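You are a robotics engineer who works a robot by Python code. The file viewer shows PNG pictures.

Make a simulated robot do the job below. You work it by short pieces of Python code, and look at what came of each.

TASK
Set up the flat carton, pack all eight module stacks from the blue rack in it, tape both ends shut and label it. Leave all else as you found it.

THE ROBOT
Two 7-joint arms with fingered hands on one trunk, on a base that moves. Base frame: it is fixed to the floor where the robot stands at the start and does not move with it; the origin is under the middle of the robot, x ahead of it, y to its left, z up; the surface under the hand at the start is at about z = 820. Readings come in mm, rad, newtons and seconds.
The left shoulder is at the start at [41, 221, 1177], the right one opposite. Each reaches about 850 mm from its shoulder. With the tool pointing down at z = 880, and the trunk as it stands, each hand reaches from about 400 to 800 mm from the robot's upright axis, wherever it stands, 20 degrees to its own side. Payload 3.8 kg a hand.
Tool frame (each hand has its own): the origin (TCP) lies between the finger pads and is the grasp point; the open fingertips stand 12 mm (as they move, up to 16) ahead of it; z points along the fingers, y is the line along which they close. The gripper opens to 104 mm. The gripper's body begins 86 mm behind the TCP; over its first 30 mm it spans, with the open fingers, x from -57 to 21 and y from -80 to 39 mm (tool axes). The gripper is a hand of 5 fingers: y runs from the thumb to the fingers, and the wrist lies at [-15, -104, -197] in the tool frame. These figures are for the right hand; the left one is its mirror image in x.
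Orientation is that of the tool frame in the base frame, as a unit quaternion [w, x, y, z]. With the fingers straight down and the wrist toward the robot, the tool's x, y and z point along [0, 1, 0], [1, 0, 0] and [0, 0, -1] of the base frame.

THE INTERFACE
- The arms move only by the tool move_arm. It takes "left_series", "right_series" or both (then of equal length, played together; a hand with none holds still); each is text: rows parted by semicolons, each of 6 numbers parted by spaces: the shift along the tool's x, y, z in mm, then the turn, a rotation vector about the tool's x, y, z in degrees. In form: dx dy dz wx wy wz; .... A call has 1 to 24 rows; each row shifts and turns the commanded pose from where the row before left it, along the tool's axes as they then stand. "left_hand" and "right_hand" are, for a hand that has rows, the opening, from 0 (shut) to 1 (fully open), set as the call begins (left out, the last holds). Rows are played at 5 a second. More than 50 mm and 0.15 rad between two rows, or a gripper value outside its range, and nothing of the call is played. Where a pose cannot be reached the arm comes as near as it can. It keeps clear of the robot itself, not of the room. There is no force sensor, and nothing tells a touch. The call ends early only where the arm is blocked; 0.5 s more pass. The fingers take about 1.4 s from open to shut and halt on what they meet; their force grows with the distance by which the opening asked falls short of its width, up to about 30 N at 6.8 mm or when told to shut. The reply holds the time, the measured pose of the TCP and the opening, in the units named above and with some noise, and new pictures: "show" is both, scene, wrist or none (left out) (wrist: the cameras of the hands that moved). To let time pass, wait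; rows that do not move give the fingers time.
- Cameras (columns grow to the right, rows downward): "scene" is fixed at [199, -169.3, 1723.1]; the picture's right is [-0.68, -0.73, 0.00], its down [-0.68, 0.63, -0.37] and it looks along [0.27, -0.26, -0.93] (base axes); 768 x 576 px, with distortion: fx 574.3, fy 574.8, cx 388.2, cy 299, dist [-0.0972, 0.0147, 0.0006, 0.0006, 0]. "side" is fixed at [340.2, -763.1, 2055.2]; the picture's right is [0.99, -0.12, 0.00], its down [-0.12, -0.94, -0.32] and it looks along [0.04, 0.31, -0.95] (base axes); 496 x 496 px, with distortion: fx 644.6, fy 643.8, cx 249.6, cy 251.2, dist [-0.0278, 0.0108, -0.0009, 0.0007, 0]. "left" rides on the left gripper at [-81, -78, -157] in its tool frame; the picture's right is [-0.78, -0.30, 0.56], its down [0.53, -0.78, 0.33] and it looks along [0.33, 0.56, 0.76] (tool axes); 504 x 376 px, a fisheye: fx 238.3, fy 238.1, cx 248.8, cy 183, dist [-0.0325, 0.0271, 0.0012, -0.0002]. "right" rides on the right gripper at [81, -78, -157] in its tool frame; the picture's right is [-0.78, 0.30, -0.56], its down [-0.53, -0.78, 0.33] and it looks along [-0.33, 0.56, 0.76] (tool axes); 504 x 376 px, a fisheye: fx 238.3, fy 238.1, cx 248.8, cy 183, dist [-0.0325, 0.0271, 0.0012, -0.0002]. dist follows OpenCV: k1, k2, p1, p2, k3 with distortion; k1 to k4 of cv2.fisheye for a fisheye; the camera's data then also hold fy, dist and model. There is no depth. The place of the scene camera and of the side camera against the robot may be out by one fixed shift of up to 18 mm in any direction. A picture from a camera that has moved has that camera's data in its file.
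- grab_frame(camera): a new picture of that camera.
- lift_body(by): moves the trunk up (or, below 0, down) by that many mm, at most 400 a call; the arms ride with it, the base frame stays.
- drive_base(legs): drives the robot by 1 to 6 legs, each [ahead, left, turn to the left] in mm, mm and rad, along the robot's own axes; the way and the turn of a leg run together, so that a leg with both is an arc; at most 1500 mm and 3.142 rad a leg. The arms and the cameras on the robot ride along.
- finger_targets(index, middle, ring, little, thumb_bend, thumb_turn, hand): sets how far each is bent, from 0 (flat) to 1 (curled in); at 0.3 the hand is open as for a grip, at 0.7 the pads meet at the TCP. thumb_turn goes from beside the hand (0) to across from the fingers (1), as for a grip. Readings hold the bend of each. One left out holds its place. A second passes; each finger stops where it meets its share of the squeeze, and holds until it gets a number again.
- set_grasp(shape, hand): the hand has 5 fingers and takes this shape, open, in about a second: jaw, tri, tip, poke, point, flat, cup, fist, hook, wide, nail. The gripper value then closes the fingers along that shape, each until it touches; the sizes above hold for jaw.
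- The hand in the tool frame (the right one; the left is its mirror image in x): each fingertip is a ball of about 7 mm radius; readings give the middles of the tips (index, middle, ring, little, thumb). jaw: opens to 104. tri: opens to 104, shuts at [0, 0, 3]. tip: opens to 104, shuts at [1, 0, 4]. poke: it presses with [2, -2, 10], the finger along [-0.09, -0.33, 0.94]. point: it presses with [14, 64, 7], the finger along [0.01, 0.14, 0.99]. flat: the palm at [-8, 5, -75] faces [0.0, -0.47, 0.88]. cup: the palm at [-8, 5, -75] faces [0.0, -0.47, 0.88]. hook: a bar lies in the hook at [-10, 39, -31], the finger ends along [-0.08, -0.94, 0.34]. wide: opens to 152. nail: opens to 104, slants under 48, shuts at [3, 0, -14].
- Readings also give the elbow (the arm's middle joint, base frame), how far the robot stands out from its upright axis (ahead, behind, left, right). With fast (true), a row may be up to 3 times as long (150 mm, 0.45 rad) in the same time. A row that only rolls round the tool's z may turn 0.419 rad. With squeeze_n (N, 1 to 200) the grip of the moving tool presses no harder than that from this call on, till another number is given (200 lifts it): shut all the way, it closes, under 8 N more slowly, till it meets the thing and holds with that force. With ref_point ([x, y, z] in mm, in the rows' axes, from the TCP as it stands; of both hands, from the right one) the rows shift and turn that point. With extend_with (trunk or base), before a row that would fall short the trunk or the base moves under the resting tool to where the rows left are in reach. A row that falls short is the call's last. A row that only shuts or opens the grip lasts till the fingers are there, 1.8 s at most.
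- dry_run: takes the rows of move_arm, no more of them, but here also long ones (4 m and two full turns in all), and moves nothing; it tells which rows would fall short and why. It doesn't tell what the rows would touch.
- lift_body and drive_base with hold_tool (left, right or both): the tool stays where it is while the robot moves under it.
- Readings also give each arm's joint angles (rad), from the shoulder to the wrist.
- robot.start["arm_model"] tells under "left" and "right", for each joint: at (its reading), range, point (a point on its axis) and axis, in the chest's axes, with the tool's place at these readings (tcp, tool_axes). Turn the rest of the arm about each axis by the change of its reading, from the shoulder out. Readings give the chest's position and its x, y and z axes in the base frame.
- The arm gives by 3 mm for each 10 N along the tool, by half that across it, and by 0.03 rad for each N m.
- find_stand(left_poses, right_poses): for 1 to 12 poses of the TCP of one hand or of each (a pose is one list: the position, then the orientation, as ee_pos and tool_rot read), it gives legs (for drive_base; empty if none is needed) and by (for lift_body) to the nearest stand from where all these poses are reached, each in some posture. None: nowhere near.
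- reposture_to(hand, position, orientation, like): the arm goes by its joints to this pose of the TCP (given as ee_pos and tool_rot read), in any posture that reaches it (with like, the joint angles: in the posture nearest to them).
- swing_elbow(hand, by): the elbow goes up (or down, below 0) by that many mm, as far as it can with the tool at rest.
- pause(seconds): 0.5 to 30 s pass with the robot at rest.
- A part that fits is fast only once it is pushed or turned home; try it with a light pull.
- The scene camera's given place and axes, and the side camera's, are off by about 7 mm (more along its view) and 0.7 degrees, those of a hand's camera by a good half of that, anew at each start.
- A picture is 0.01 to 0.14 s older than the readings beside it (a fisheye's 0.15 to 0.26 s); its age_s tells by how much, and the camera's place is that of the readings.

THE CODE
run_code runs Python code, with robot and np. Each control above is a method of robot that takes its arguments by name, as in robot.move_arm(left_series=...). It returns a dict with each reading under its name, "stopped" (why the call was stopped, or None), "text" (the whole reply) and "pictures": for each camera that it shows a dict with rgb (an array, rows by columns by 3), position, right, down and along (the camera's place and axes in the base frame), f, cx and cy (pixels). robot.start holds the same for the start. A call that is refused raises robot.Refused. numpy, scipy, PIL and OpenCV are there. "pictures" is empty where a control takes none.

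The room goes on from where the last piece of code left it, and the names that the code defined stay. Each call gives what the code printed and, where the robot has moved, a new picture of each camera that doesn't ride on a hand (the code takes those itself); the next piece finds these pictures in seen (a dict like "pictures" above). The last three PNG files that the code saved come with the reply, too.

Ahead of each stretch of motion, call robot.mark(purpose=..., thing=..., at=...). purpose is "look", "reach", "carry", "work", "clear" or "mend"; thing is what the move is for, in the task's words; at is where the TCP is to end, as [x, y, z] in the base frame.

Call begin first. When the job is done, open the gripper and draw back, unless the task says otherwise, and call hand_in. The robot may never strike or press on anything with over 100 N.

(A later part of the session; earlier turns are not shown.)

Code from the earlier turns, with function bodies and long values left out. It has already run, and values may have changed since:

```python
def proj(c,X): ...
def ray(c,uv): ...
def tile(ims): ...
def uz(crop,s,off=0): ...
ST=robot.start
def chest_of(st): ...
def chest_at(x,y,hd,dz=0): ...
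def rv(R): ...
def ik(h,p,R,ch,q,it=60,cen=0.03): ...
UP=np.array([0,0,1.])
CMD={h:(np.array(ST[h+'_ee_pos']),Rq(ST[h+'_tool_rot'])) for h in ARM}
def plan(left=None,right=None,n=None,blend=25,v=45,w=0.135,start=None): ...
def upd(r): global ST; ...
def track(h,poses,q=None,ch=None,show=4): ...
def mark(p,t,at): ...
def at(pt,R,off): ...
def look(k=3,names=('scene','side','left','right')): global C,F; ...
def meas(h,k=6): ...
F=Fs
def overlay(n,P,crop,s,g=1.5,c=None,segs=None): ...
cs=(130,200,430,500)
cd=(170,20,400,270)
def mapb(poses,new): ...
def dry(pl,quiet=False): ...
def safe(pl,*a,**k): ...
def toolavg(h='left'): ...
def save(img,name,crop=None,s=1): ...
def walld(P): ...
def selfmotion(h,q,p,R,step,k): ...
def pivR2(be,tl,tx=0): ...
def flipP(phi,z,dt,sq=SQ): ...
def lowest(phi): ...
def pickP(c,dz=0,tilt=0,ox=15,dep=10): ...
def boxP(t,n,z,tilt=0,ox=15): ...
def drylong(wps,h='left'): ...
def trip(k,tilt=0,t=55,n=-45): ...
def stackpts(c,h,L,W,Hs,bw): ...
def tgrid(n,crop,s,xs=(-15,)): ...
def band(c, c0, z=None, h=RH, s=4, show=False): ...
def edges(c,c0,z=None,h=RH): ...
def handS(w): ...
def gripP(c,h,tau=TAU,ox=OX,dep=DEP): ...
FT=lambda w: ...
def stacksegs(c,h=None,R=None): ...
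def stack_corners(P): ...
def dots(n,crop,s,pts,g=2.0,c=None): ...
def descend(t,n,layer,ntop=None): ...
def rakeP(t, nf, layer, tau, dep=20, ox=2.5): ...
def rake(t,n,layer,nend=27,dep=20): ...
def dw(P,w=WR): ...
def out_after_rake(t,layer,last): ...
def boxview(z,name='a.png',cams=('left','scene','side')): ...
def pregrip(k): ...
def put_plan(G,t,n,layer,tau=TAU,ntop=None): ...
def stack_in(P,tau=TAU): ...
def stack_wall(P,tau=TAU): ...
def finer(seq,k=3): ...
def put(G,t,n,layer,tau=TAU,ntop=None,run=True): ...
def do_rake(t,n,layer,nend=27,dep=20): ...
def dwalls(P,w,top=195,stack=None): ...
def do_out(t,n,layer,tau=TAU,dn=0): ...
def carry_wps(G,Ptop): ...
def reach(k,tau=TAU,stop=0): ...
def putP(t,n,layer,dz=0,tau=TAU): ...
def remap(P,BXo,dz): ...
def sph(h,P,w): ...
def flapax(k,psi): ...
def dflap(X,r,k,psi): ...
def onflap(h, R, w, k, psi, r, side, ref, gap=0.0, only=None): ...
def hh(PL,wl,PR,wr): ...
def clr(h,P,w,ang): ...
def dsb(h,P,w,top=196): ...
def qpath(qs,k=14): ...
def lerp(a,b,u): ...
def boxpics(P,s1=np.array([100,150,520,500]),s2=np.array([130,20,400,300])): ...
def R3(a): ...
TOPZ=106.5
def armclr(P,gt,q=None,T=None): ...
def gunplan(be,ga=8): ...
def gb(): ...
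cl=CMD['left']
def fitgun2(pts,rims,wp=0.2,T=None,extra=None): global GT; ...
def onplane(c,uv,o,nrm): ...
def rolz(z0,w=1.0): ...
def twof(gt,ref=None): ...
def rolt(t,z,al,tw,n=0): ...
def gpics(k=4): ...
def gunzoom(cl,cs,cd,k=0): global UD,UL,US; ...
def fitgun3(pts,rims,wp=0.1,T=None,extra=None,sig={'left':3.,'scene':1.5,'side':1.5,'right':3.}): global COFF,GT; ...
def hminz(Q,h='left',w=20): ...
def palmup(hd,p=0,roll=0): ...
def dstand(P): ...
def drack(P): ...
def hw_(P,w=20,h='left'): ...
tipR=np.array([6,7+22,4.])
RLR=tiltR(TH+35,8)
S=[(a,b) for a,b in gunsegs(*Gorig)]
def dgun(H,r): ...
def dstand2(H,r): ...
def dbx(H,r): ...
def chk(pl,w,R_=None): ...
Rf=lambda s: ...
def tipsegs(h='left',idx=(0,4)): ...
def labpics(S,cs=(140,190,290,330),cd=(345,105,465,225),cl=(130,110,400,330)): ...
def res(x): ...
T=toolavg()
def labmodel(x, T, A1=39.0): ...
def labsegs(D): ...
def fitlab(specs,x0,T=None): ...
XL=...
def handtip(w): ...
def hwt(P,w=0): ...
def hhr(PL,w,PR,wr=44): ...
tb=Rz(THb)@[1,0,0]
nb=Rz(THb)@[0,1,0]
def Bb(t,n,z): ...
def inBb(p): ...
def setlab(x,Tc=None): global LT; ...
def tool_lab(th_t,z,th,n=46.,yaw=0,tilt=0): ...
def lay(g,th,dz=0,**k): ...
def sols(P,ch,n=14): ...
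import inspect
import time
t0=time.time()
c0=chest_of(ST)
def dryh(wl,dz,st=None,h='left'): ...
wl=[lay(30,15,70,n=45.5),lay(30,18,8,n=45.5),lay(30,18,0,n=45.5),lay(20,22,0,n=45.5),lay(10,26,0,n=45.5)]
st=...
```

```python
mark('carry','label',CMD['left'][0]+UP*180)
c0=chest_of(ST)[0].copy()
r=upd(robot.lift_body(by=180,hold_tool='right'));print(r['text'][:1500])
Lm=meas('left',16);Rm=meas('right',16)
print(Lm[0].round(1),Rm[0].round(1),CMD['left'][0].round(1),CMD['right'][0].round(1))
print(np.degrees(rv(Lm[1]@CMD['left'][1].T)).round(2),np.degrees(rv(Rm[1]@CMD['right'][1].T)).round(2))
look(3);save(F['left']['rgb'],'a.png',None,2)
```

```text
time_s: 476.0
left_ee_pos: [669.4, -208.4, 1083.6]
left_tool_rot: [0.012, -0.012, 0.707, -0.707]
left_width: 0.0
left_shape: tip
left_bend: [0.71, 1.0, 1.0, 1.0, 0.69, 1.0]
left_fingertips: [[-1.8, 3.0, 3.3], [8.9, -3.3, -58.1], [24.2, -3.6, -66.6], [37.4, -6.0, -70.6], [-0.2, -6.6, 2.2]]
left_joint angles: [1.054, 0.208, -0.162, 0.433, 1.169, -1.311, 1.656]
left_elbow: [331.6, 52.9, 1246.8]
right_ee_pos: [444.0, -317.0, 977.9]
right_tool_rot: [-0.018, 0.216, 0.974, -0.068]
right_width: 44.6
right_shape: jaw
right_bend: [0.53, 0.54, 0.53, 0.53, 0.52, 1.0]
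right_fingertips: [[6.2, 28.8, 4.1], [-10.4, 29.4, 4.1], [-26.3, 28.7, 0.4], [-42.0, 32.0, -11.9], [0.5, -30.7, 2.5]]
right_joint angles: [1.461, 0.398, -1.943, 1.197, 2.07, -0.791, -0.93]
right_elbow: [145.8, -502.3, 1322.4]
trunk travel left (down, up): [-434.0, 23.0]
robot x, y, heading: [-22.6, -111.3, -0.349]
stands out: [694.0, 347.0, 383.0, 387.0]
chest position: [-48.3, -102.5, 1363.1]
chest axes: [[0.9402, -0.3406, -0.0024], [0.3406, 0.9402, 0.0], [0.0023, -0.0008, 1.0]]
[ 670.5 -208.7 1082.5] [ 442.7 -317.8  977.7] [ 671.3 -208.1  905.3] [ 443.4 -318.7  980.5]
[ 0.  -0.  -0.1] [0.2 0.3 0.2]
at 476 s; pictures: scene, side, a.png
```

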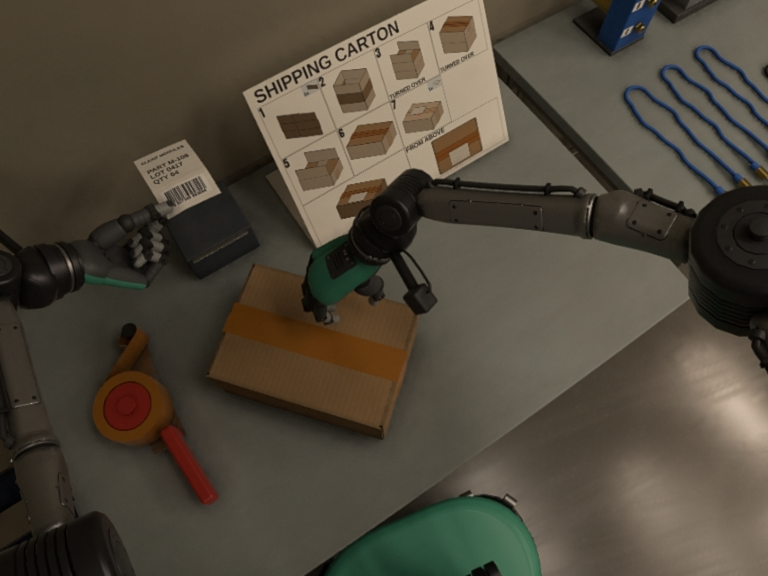

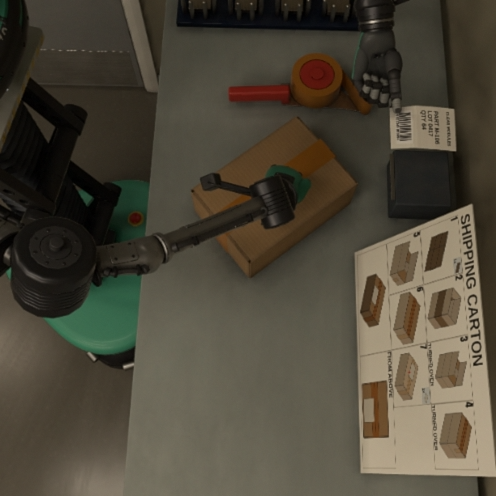

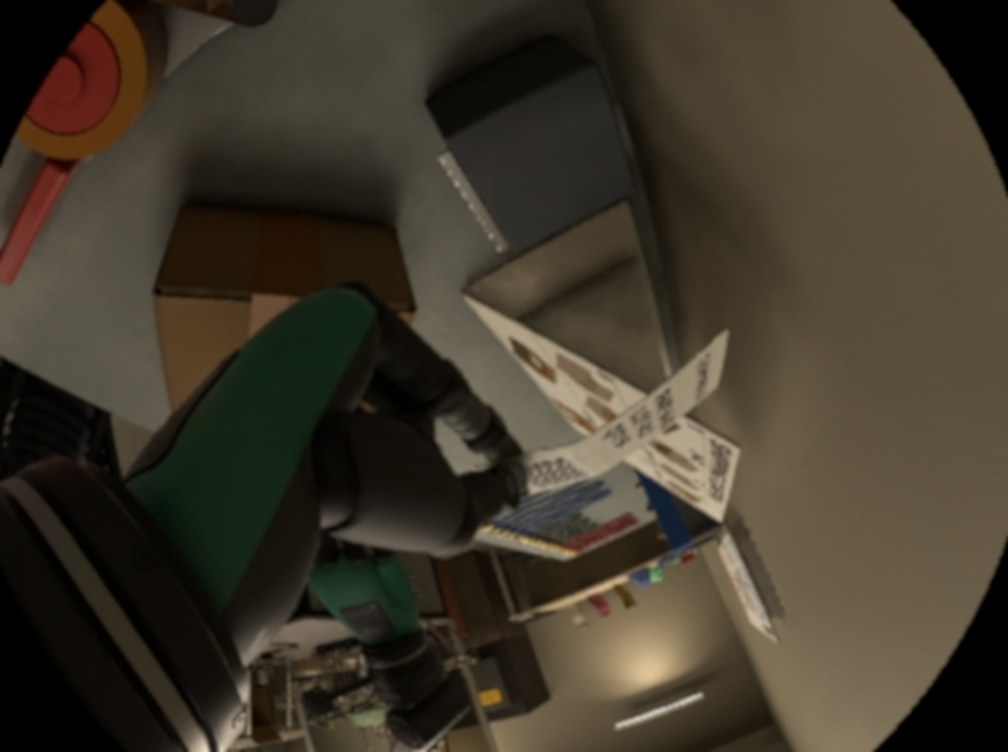

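```python
CMD['left']=meas('left',24);CMD['right']=meas('right',24)
look(6,['scene','side','left'])
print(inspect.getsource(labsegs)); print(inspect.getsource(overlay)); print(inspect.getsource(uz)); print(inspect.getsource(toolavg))
T=toolavg();S=labsegs(XL,T) if 'T' in inspect.signature(labsegs).parameters else labsegs(XL)
cs=(120,125,240,235);cd=(375,90,475,165);cl=(245,150,385,270)
save(tile([overlay('scene',None,cs,7.5,1.5,segs=S),overlay('side',None,cd,9.5,1.4,segs=S)]),'a.png')
save(overlay('left',None,cl,8,1.5,segs=S),'b.png')
```

```text
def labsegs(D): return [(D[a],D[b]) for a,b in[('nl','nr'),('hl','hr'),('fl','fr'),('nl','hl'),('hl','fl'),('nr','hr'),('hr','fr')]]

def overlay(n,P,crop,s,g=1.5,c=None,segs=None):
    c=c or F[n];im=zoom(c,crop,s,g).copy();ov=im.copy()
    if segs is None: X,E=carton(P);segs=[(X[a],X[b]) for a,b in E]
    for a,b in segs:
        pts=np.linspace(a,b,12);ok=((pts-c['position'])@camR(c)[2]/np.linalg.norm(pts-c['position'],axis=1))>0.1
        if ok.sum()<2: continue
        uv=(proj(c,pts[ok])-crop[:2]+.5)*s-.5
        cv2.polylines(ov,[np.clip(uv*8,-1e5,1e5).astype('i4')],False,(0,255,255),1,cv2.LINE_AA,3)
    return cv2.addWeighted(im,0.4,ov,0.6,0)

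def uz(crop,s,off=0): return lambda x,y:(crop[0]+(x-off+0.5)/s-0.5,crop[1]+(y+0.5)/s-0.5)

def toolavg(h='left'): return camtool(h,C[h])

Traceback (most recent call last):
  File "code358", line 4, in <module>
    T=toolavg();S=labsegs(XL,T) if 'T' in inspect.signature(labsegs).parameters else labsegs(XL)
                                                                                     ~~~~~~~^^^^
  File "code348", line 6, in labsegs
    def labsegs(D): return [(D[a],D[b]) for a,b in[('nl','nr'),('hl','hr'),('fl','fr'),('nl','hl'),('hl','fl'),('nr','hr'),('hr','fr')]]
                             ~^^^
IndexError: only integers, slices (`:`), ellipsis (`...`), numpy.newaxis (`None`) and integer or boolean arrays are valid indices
at 476 s; pictures: none, as the robot has not moved
```

```python
S=labsegs(labmodel(XL,T,XL[6])[0])
cs=(120,125,240,235);cd=(375,90,475,165);cl=(245,150,385,270)
save(tile([overlay('scene',None,cs,7.5,1.5,segs=S),overlay('side',None,cd,9.5,1.4,segs=S)]),'a.png')
save(overlay('left',None,cl,8,1.5,segs=S),'b.png');print(T[0].round(1))
```

```text
[ 670.5 -208.7 1082.5]
at 476 s; pictures: a.png, b.png
```

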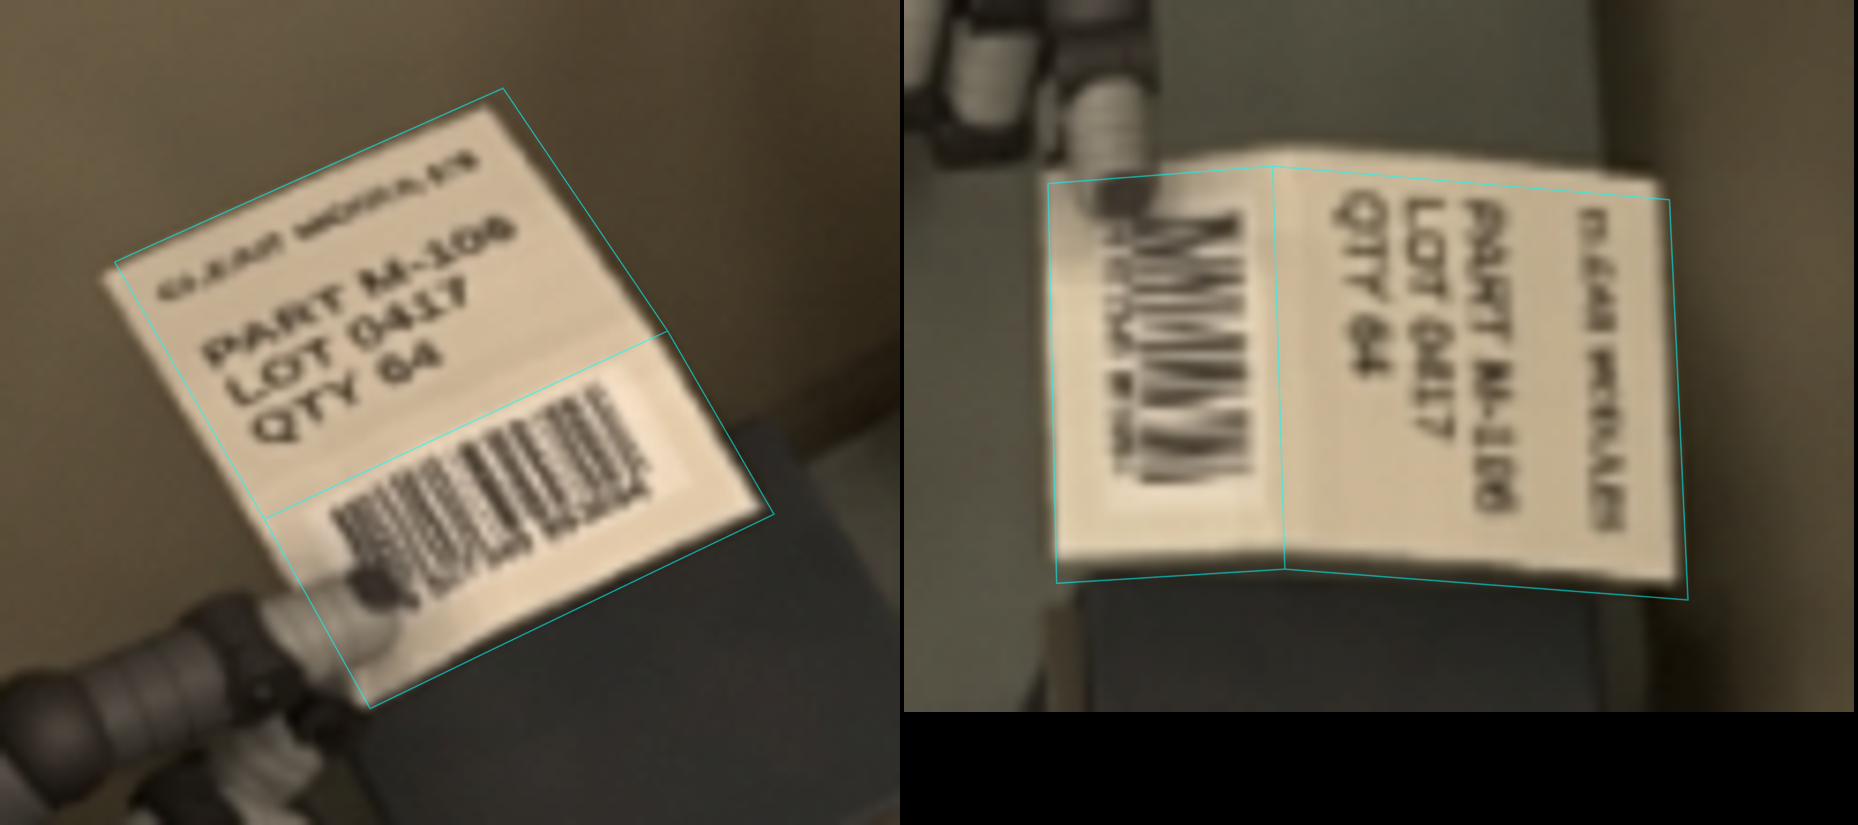

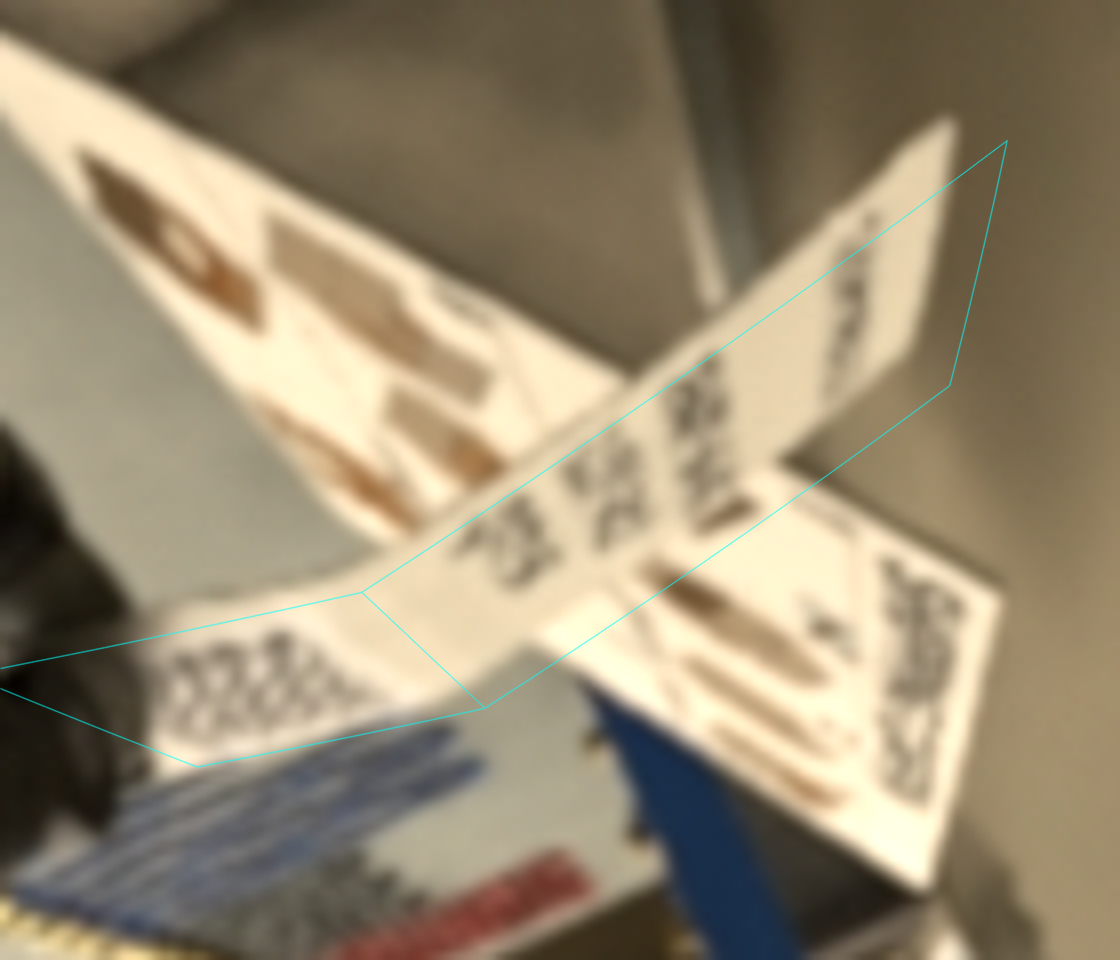

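```python
XL=fitlab([('scene',uz(cs,7.5),dict(fl=(103,275),fr=(488,102),hr=(655,340),nr=(765,513),nl=(367,708))),
 ('side',uz(cd,9.5,904),dict(nl=(1040,172),hl=(1285,146),fl=(1660,181),fr=(1680,582),hr=(1290,549),nr=(1056,559))),
 ('left',uz(cl,8),dict(fl=(955,117),fr=(912,352),hl=(365,562)))],XL,T)
setlab(XL);AM=114.6-XL[6]
def labpts(P,droop=None):
    D,_=labmodel(np.r_[XL[:5],XL[5] if droop is None else droop],P,XL[6]);o=[]
    for a,b in labsegs(D): o+=list(np.linspace(a,b,6))
    return np.array(o)
def lab_r(P,PR,wr=44):
    b,rb=hw_(PR,wr,'right');return (np.linalg.norm(labpts(P)[:,None]-b[None],axis=2)-rb[None]).min()
HOV=lay(31,8,12,n=45.5)
W1=tool_lab(120,205,-6,n=40,yaw=-14)
pl=plan(left=[W1,tool_lab(10,172,6,n=48),HOV],blend=50,v=36,w=0.09)
for P in pl['left']:
    H,r=hwt(P);Lp=labpts(P)
    print(inBb(P[0]).round(),'box %.0f labbox %.0f hh %.0f labR %.0f gun %.0f wall %.0f'%(dbx(H,r),dbx(Lp,0),hhr(P,0,CMD['right']),lab_r(P,CMD['right']),dgun(H,r),min(walld(p) for p in np.vstack([H,Lp]))))
wl=[lay(31,8,0,n=45.5),lay(21,18,0,n=45.5),lay(12,27,0,n=45.5)]
q=track('left',pl['left']+plan(left=wl,start={'left':HOV})['left'],None,None,3)
print(dry(pl));print(drylong([W1,HOV]+wl+[lay(6,36,0,n=45.5),lay(0,50,0,n=45.5)]))
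```

```text
a,b [12.5  7.9] rot [-4.7 -0.9 12.1] droop 18.8 A1 41.9 off [-1.8  0.6 -1.6  0.9  1.3  0.2  0.4  3.4  0.8] res [ 0.4  0.2  0.9  0.5 -0.3 -1.8  0.1  0.7 -0.9  0.4  0.5 -1.8 -1.   0.5 -0.  -0.2  0.1 -0.   0.9  0.9 -0.4  1.1  0.8 -0.5  0.9  0.1 -1.6  0.2]
[192. -54. 256.] box 116 labbox 142 hh 156 labR 126 gun 170 wall 81
[174. -29. 245.] box 97 labbox 132 hh 144 labR 106 gun 164 wall 108
[156.  -3. 234.] box 82 labbox 123 hh 133 labR 89 gun 150 wall 135
[138.  23. 223.] box 69 labbox 114 hh 127 labR 78 gun 137 wall 163
[119.  49. 213.] box 60 labbox 105 hh 127 labR 71 gun 130 wall 192
[ 96.  69. 202.] box 52 labbox 91 hh 118 labR 68 gun 134 wall 221
[ 69.  79. 194.] box 46 labbox 74 hh 105 labR 53 gun 143 wall 247
[ 38.  81. 187.] box 40 labbox 58 hh 89 labR 31 gun 150 wall 272
[  6.  81. 179.] box 33 labbox 44 hh 79 labR 17 gun 159 wall 297
[-25.  80. 169.] box 24 labbox 29 hh 79 labR 20 gun 169 wall 322
[-37.  79. 159.] box 16 labbox 17 hh 81 labR 22 gun 160 wall 330
   2 [0.43, 0.34, -0.13, 1.33, 1.21, -1.2, 2.11] e 0 m 0.74 [ 230.  133. 1124.]
   5 [-0.04, 0.26, 0.02, 1.79, 1.05, -1.05, 2.33] e 0 m 0.66 [ 106.  158. 1080.]
   8 [-0.33, -0.07, -0.0, 2.02, 0.72, -0.98, 2.49] e 0 m 0.33 [  -5.   95. 1078.]
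   11 [-0.41, -0.14, -0.06, 1.98, 0.71, -0.92, 2.57] e 0 m 0.26 [ -34.   81. 1087.]
   13 [-0.37, -0.14, -0.01, 1.93, 0.84, -1.03, 2.68] e 0 m 0.26 [ -22.   79. 1083.]
left worst margin 0.25 err 0 step 0.34
Traceback (most recent call last):
  File "code360", line 19, in <module>
    print(dry(pl));print(drylong([W1,HOV]+wl+[lay(6,36,0,n=45.5),lay(0,50,0,n=45.5)]))
          ~~~^^^^
  File "code96", line 6, in dry
    r=robot.dry_run(**{h+'_series':rows(CMD[h],[x[i] for i in idx]) for h,x in pl.items()});ok='every row is in reach' in r['text'] and 'short' not in r['text']
                                   ~~~~^^^^^^^^^^^^^^^^^^^^^^^^^^^^
  File "code10", line 35, in rows
    p,R=p0R0;out=[]
    ^^^
ValueError: too many values to unpack (expected 2)
at 476 s; pictures: none, as the robot has not moved
```

```python
for h in ('left','right'): CMD[h]=tuple(CMD[h][:2])
HOV=lay(28,9,12,n=45.5)
pl=plan(left=[W1,tool_lab(10,170,7,n=48),HOV],blend=50,v=36,w=0.09)
H,r=hwt(HOV);print(dbx(H,r),dbx(labpts(HOV),0),dbx(labpts(HOV,np.radians(25)),0))
wl=[lay(28,9,0,n=45.5),lay(20,18,0,n=45.5),lay(12,27,0,n=45.5)]
print(dry(pl));print(drylong([W1,HOV]+wl));print(drylong([W1,HOV]+wl+[lay(6,36,0,n=45.5),lay(0,50,0,n=45.5)]))
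```

```text
13.570601104153578 12.376581471572877 5.680139095614663
dry n=11: every row is in reach
True
every row is in reach
every row is in reach
at 476 s; pictures: scene, side
```

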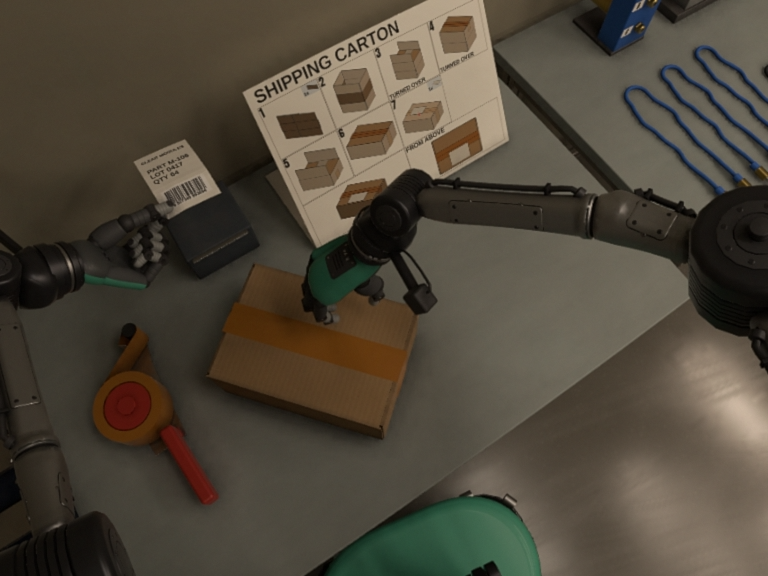

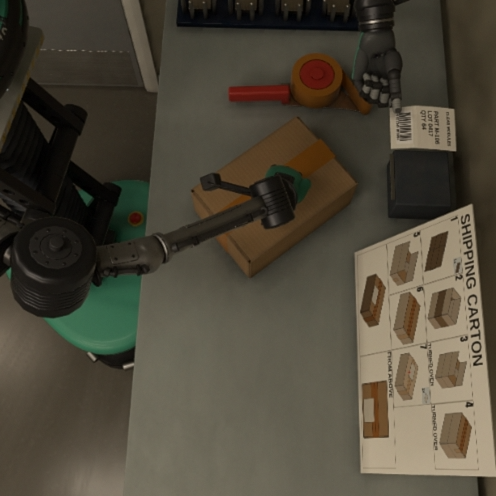

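```python
HOV=lay(29,10,14,n=45.5)
pl=plan(left=[W1,tool_lab(12,172,7,n=48),HOV],blend=50,v=34,w=0.085)
mark('carry','label',HOV[0])
safe(pl)
print(ST['left_joint angles'],ST['left_elbow'],ST['chest position'],ST['left_fingertips'])
look(6)
T=toolavg();D,_=labmodel(XL,T,XL[6]);S=labsegs(D)
print({k:inBb(v).round(1) for k,v in D.items()})
def cropof(n,pts,m):
    uv=proj(F[n],np.array(pts));a=(uv.min(0)-m).astype(int);b=(uv.max(0)+m).astype(int);return (a[0],a[1],b[0],b[1])
cs=cropof('scene',list(D.values()),25);cd=cropof('side',list(D.values()),18);cl=cropof('left',list(D.values()),30);cr=cropof('right',list(D.values()),30);print(cs,cd,cl,cr)
save(tile([overlay('scene',None,cs,6,1.6,segs=S),overlay('side',None,cd,7.5,1.5,segs=S)]),'a.png')
save(overlay('left',None,cl,6,1.5,segs=S),'b.png');save(overlay('right',None,cr,6,1.5,segs=S),'c.png')
```

```text
left tcp [ 386.5 -201.3  984.3] err [-0.6  0.7  3.8] rot [0.1 0.  0.1] w 0.0 q [-0.39, 0.1, -0.2, 2.05, 0.65, -0.79, 2.82]
[-0.394, 0.096, -0.202, 2.049, 0.649, -0.792, 2.822] [-8.1, 141.6, 1083.5] [-49.6, -102.0, 1363.7] [[-1.8, 3.0, 3.3], [8.9, -3.3, -58.1], [24.2, -3.6, -66.6], [37.4, -6.0, -70.6], [-0.2, -6.6, 2.2]]
{'nl': array([-48.5,  84. , 165.4]), 'nr': array([-48.5,   6.6, 165.3]), 'hl': array([ -7.2,  84. , 158.1]), 'hr': array([ -7.2,   6.6, 158. ]), 'fl': array([ 56.4,  84.1, 123. ]), 'fr': array([ 56.4,   6.7, 122.9])}
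(np.int64(229), np.int64(305), np.int64(365), np.int64(421)) (np.int64(208), np.int64(116), np.int64(313), np.int64(202)) (np.int64(209), np.int64(134), np.int64(398), np.int64(274)) (np.int64(149), np.int64(50), np.int64(304), np.int64(194))
at 479 s; pictures: scene, side, a.png, b.png, c.png
```

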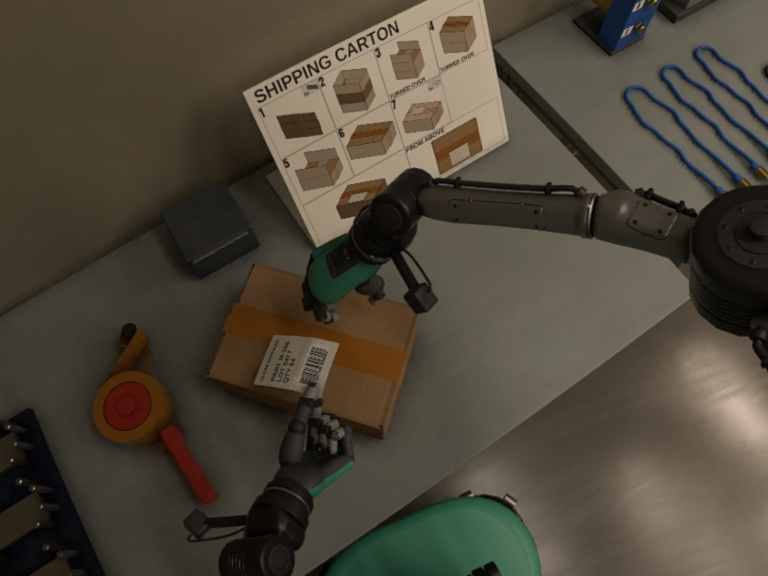

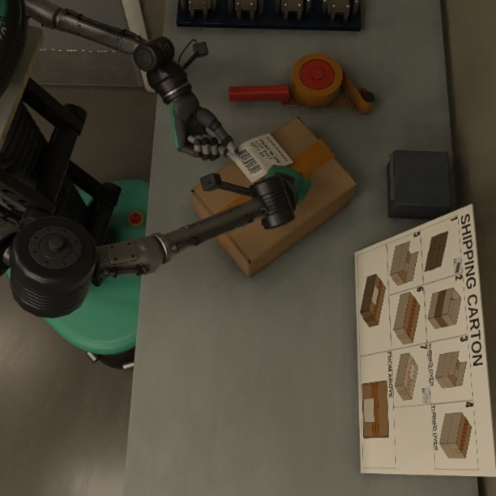

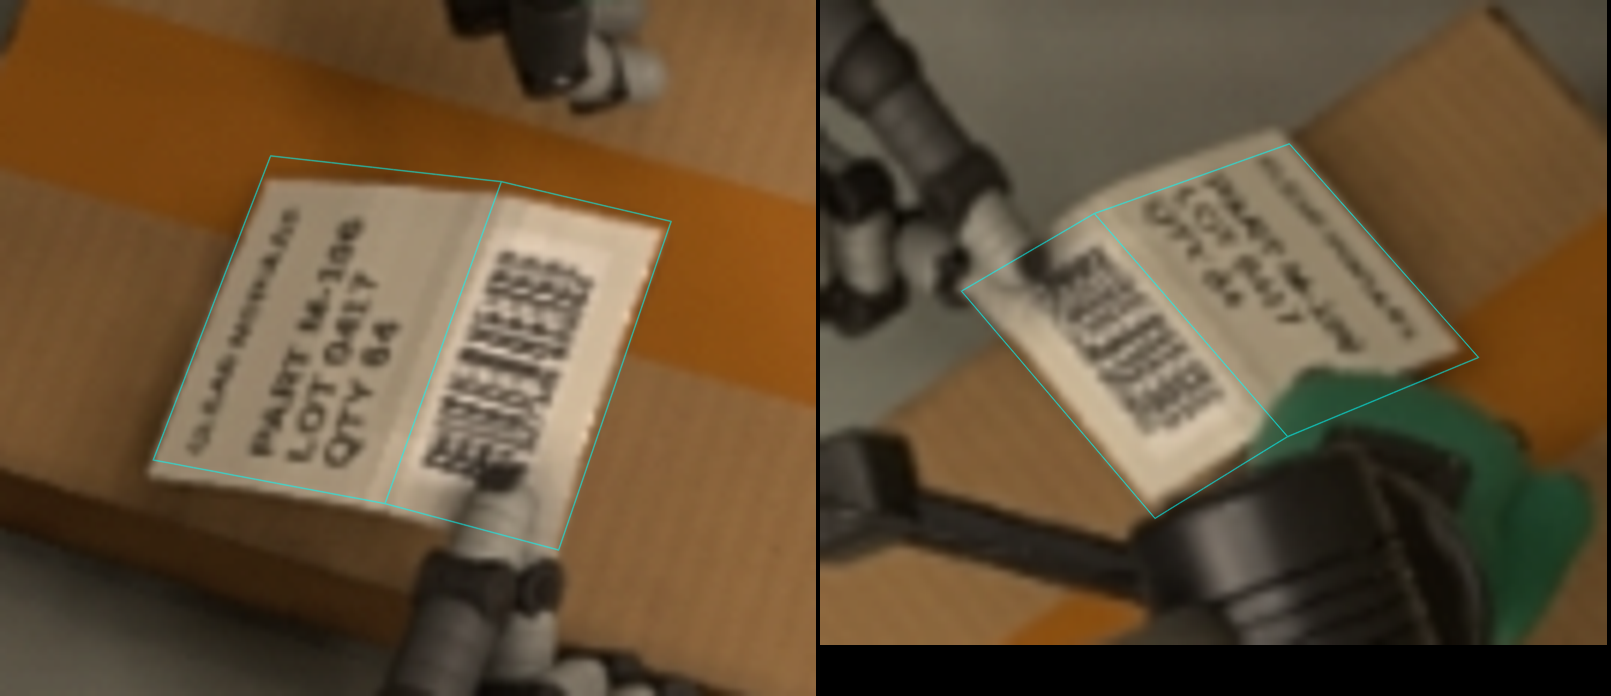

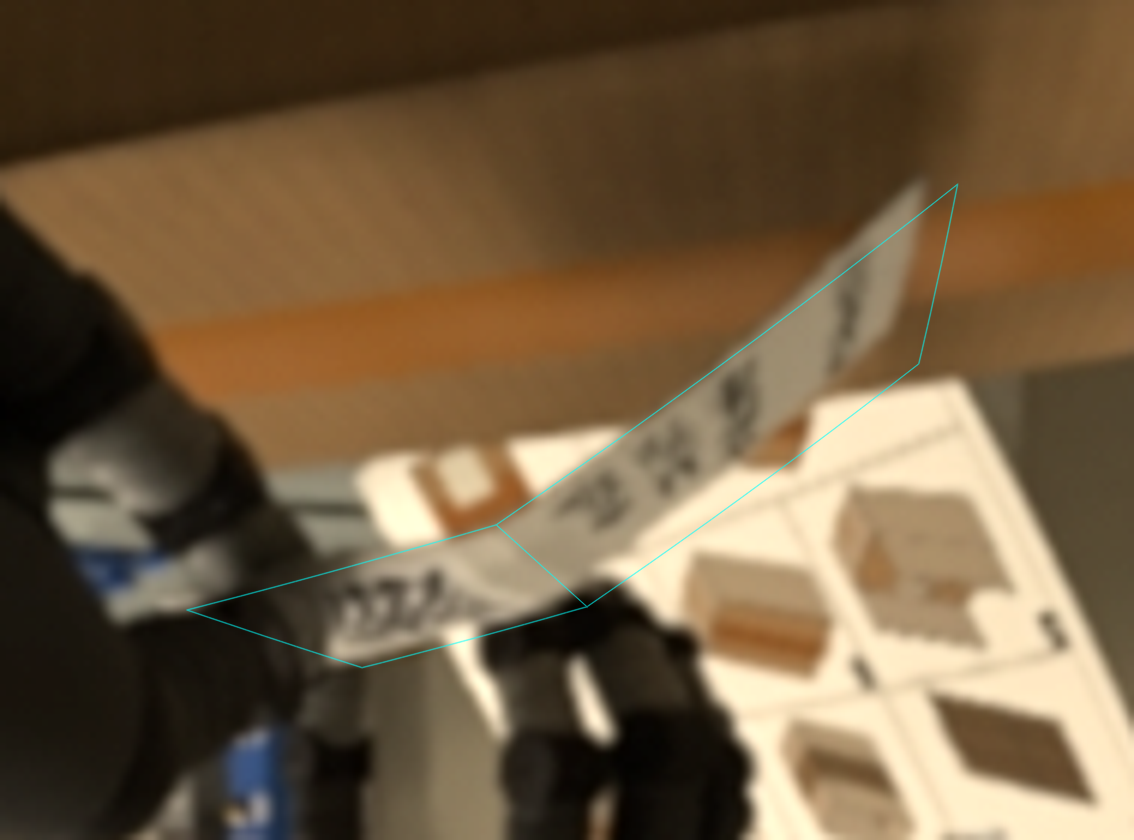

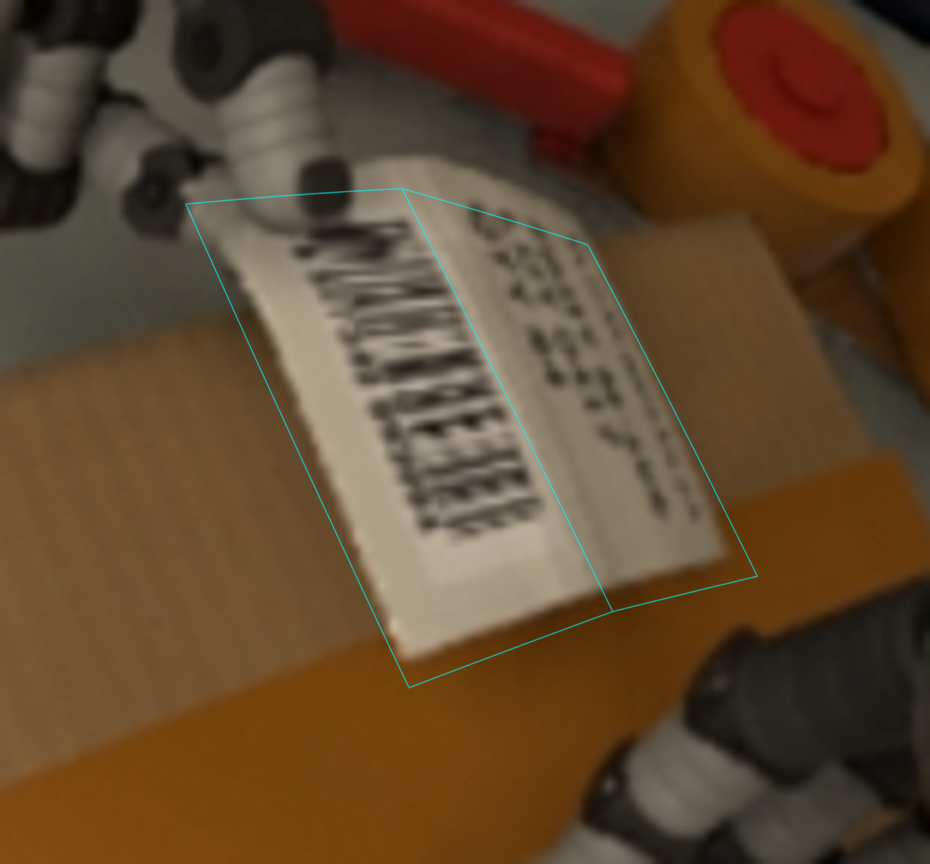

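```python
us=uz(cs,6);ud=uz(cd,7.5,820);ur=uz(cr,6)
obs={'fr':[('scene',us(266,180)),('side',ud(1460,350)),('right',ur(727,555))],'fl':[('scene',us(148,473)),('side',ud(1276,129)),('right',ur(575,215))],'nr':[('scene',us(664,231)),('side',ud(1151,503)),('right',ur(406,661))]}
def tri2(o):
    A=np.zeros((3,3));b=np.zeros(3);rs=[]
    for n,uv in o:
        d=np.ravel(ray(F[n],uv));d=d[-3:]/np.linalg.norm(d[-3:]);M=np.eye(3)-np.outer(d,d);A+=M;b+=M@F[n]['position'];rs.append((M,F[n]['position']))
    p=np.linalg.solve(A,b);return p,[round(np.linalg.norm(M@(p-c)),1) for M,c in rs]
for k,o in obs.items():
    p,e=tri2(o[:2]);p3,e3=tri2(o);print(k,inBb(p).round(1),e,inBb(p3).round(1),e3)
box=[Bb(a*132.7,b*93,TOPZ) for a,b in((1,1),(1,-1),(-1,-1),(-1,1))];SB=[(box[i],box[(i+1)%4]) for i in range(4)]+[(Bb(-132.7,0,TOPZ),Bb(132.7,0,TOPZ))]
save(tile([overlay('scene',None,(195,250,430,450),4,1.6,segs=SB),overlay('side',None,(180,105,370,290),4.6,1.5,segs=SB)]),'a.png')
save(overlay('right',None,(60,50,340,330),4.5,1.5,segs=SB),'b.png');save(overlay('left',None,(60,50,504,330),3.5,1.8,segs=SB),'c.png')
```

```text
fr [ 55.6  12.1 120. ] [np.float64(0.5), np.float64(0.5)] [ 55.7  12.5 119.1] [np.float64(0.9), np.float64(0.3), np.float64(0.8)]
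fl [ 55.1  88.  126.5] [np.float64(0.1), np.float64(0.1)] [ 54.8  88.6 126.5] [np.float64(0.7), np.float64(0.6), np.float64(1.3)]
nr [-47.7   9.7 167.1] [np.float64(0.4), np.float64(0.4)] [-47.7   9.7 166.8] [np.float64(0.3), np.float64(0.5), np.float64(0.2)]
at 479 s; pictures: a.png, b.png, c.png
```

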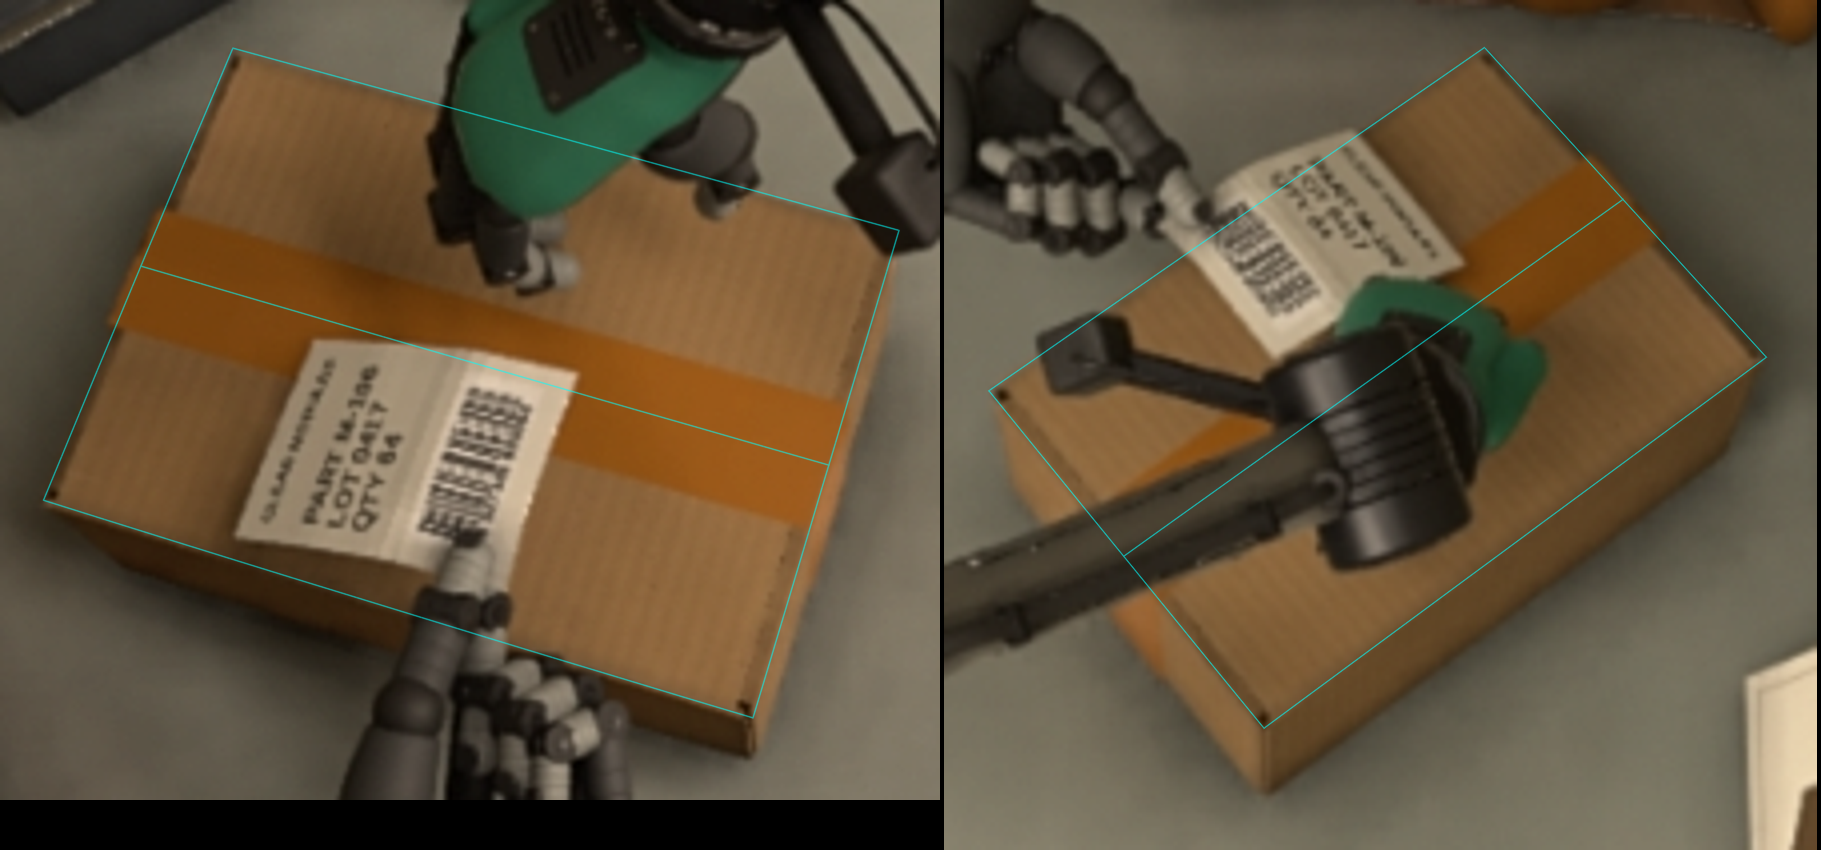

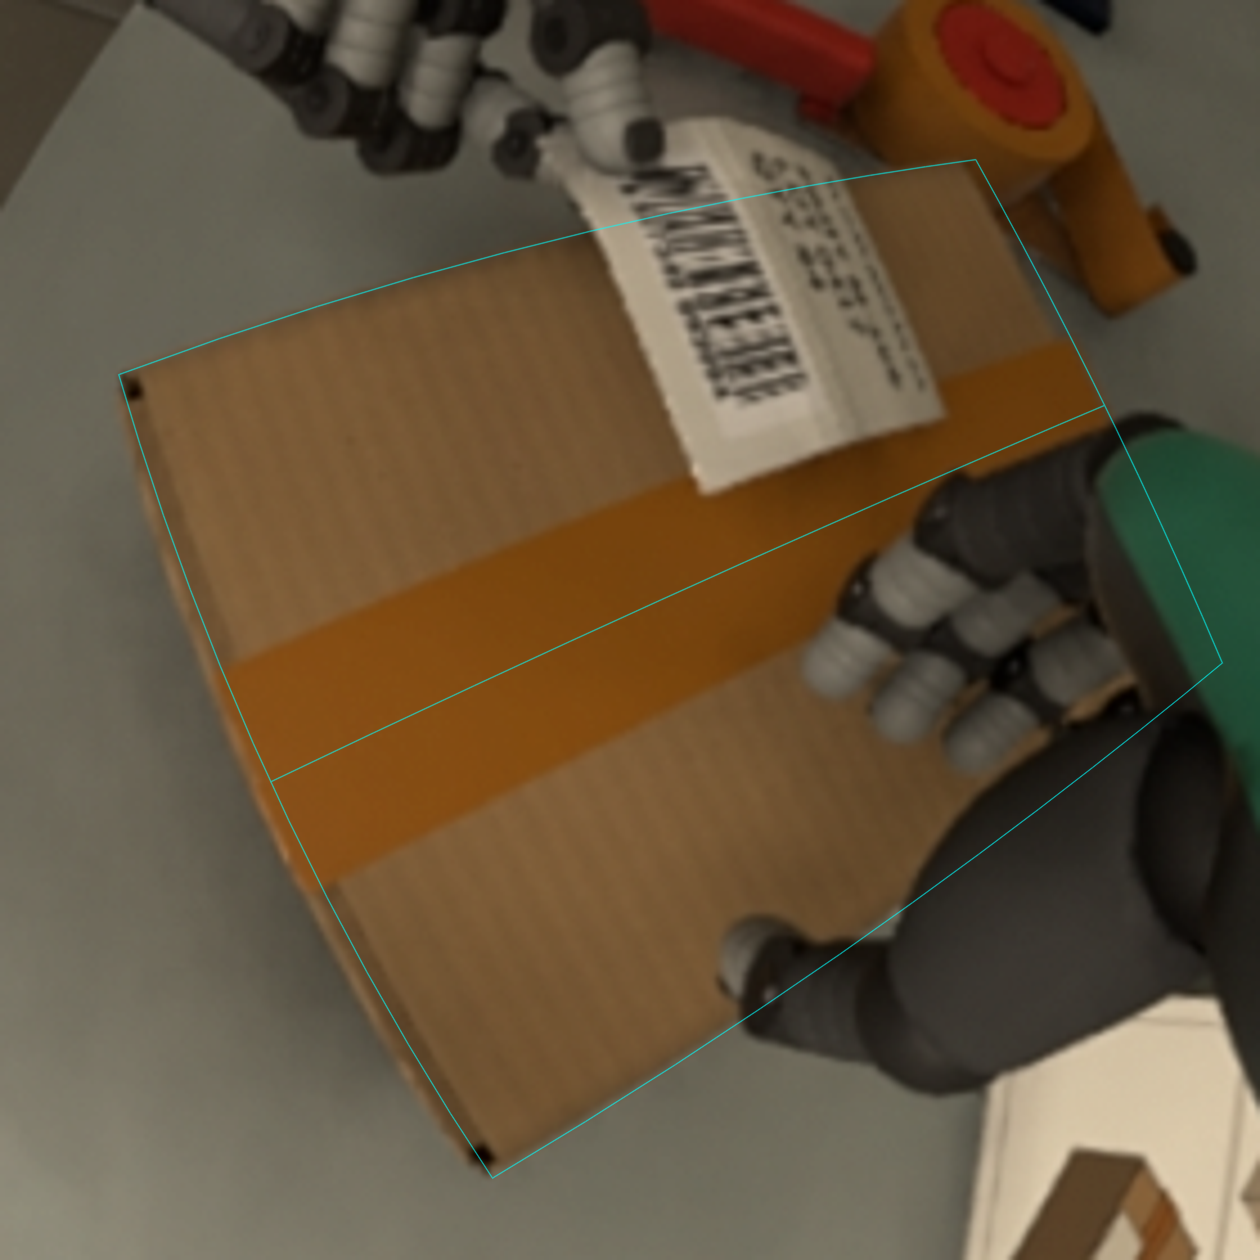

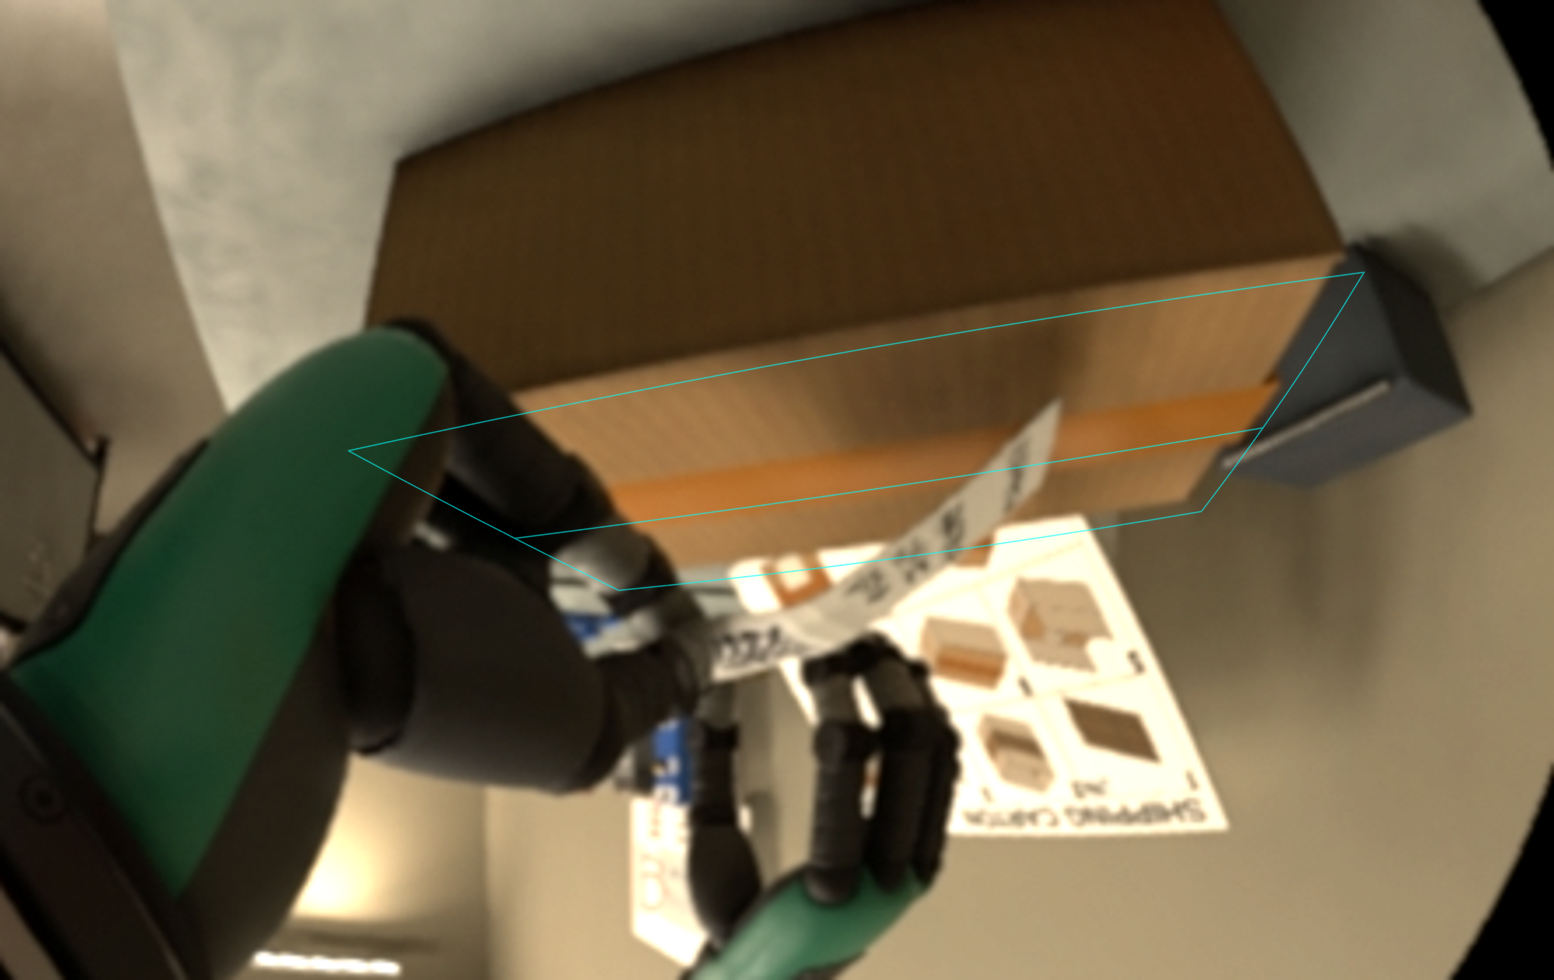

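```python
off=T[0]-CMD['left'][0];print(off.round(1))
NL=41.8
def layc(g,th,dz=0,tl=-3): 
    P=lay(g,th,dz,n=NL,tilt=tl);return (P[0]+tb*1.5-UP*1.5,P[1])
WR=72;tipW=np.array([6.,43,4])
def rp(t,n,z): return at(Bb(t,n,z),RLR,tipW)
gl=[(29,12,2),(20,20,0),(10,31,0)]
pl=plan(left=[layc(*g) for g in gl],right=[rp(35,-15,155),rp(42,50,140),rp(40,54,TOPZ+7+15)],blend=20,v=22,w=0.06)
n=len(pl['left']);print(n)
for P,PR in zip(pl['left'],pl['right']):
    Rt=P[1]@LT[1];th=np.degrees(np.arcsin(-Rt[2,0]));hz=inBb(P[0]+P[1]@LT[0])[2]-TOPZ+1.5
    g=min(th+19,np.degrees(np.arcsin(hz/AM)));Lp=labpts(P,np.radians(g-th));b,rb=hw_(PR,WR,'right');H,r=hwt(P)
    print(inBb(P[0]).round(),'th %.0f g %.0f box %.0f'%(th,g,dbx(H,r)),inBb(PR[0]+PR[1]@tipW).round(),'hh %.0f labR %.0f'%(hhr(P,0,PR,WR),(np.linalg.norm(Lp[:,None]-b[None],axis=2)-rb[None]).min()))
track('left',pl['left'],show=3);track('right',pl['right'],show=0)
print(dry(pl))
```

```text
[-0.8 -0.7  1.6]
8
[-37.  77. 153.] th 11 g 30 box 9 [ -7. -19. 149.] hh 81 labR 17
[-37.  76. 145.] th 14 g 29 box 2 [ 11. -17. 151.] hh 86 labR 20
[-39.  75. 141.] th 17 g 25 box 1 [ 27. -13. 153.] hh 92 labR 27
[-40.  76. 138.] th 20 g 21 box 1 [ 37.   1. 151.] hh 88 labR 28
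[-40.  76. 136.] th 23 g 17 box 1 [ 39.  18. 147.] hh 78 labR 29
[-41.  76. 134.] th 26 g 15 box 1 [ 40.  35. 143.] hh 71 labR 23
[-41.  76. 132.] th 30 g 12 box 1 [ 41.  51. 136.] hh 63 labR 10
[-41.  76. 131.] th 31 g 11 box 1 [ 40.  54. 128.] hh 59 labR 4
   2 [-0.39, -0.1, -0.06, 1.93, 0.84, -0.89, 2.55] e 0 m 0.30 [ -26.   91. 1084.]
   5 [-0.36, -0.1, -0.03, 1.89, 0.94, -0.97, 2.63] e 0 m 0.30 [ -17.   90. 1081.]
   7 [-0.34, -0.09, -0.02, 1.87, 0.99, -1.0, 2.66] e 0 m 0.31 [ -12.   91. 1080.]
left worst margin 0.30 err 0 step 0.22
right worst margin 0.61 err 0 step 0.20
dry n=8: every row is in reach
True
at 479 s; pictures: scene, side
```

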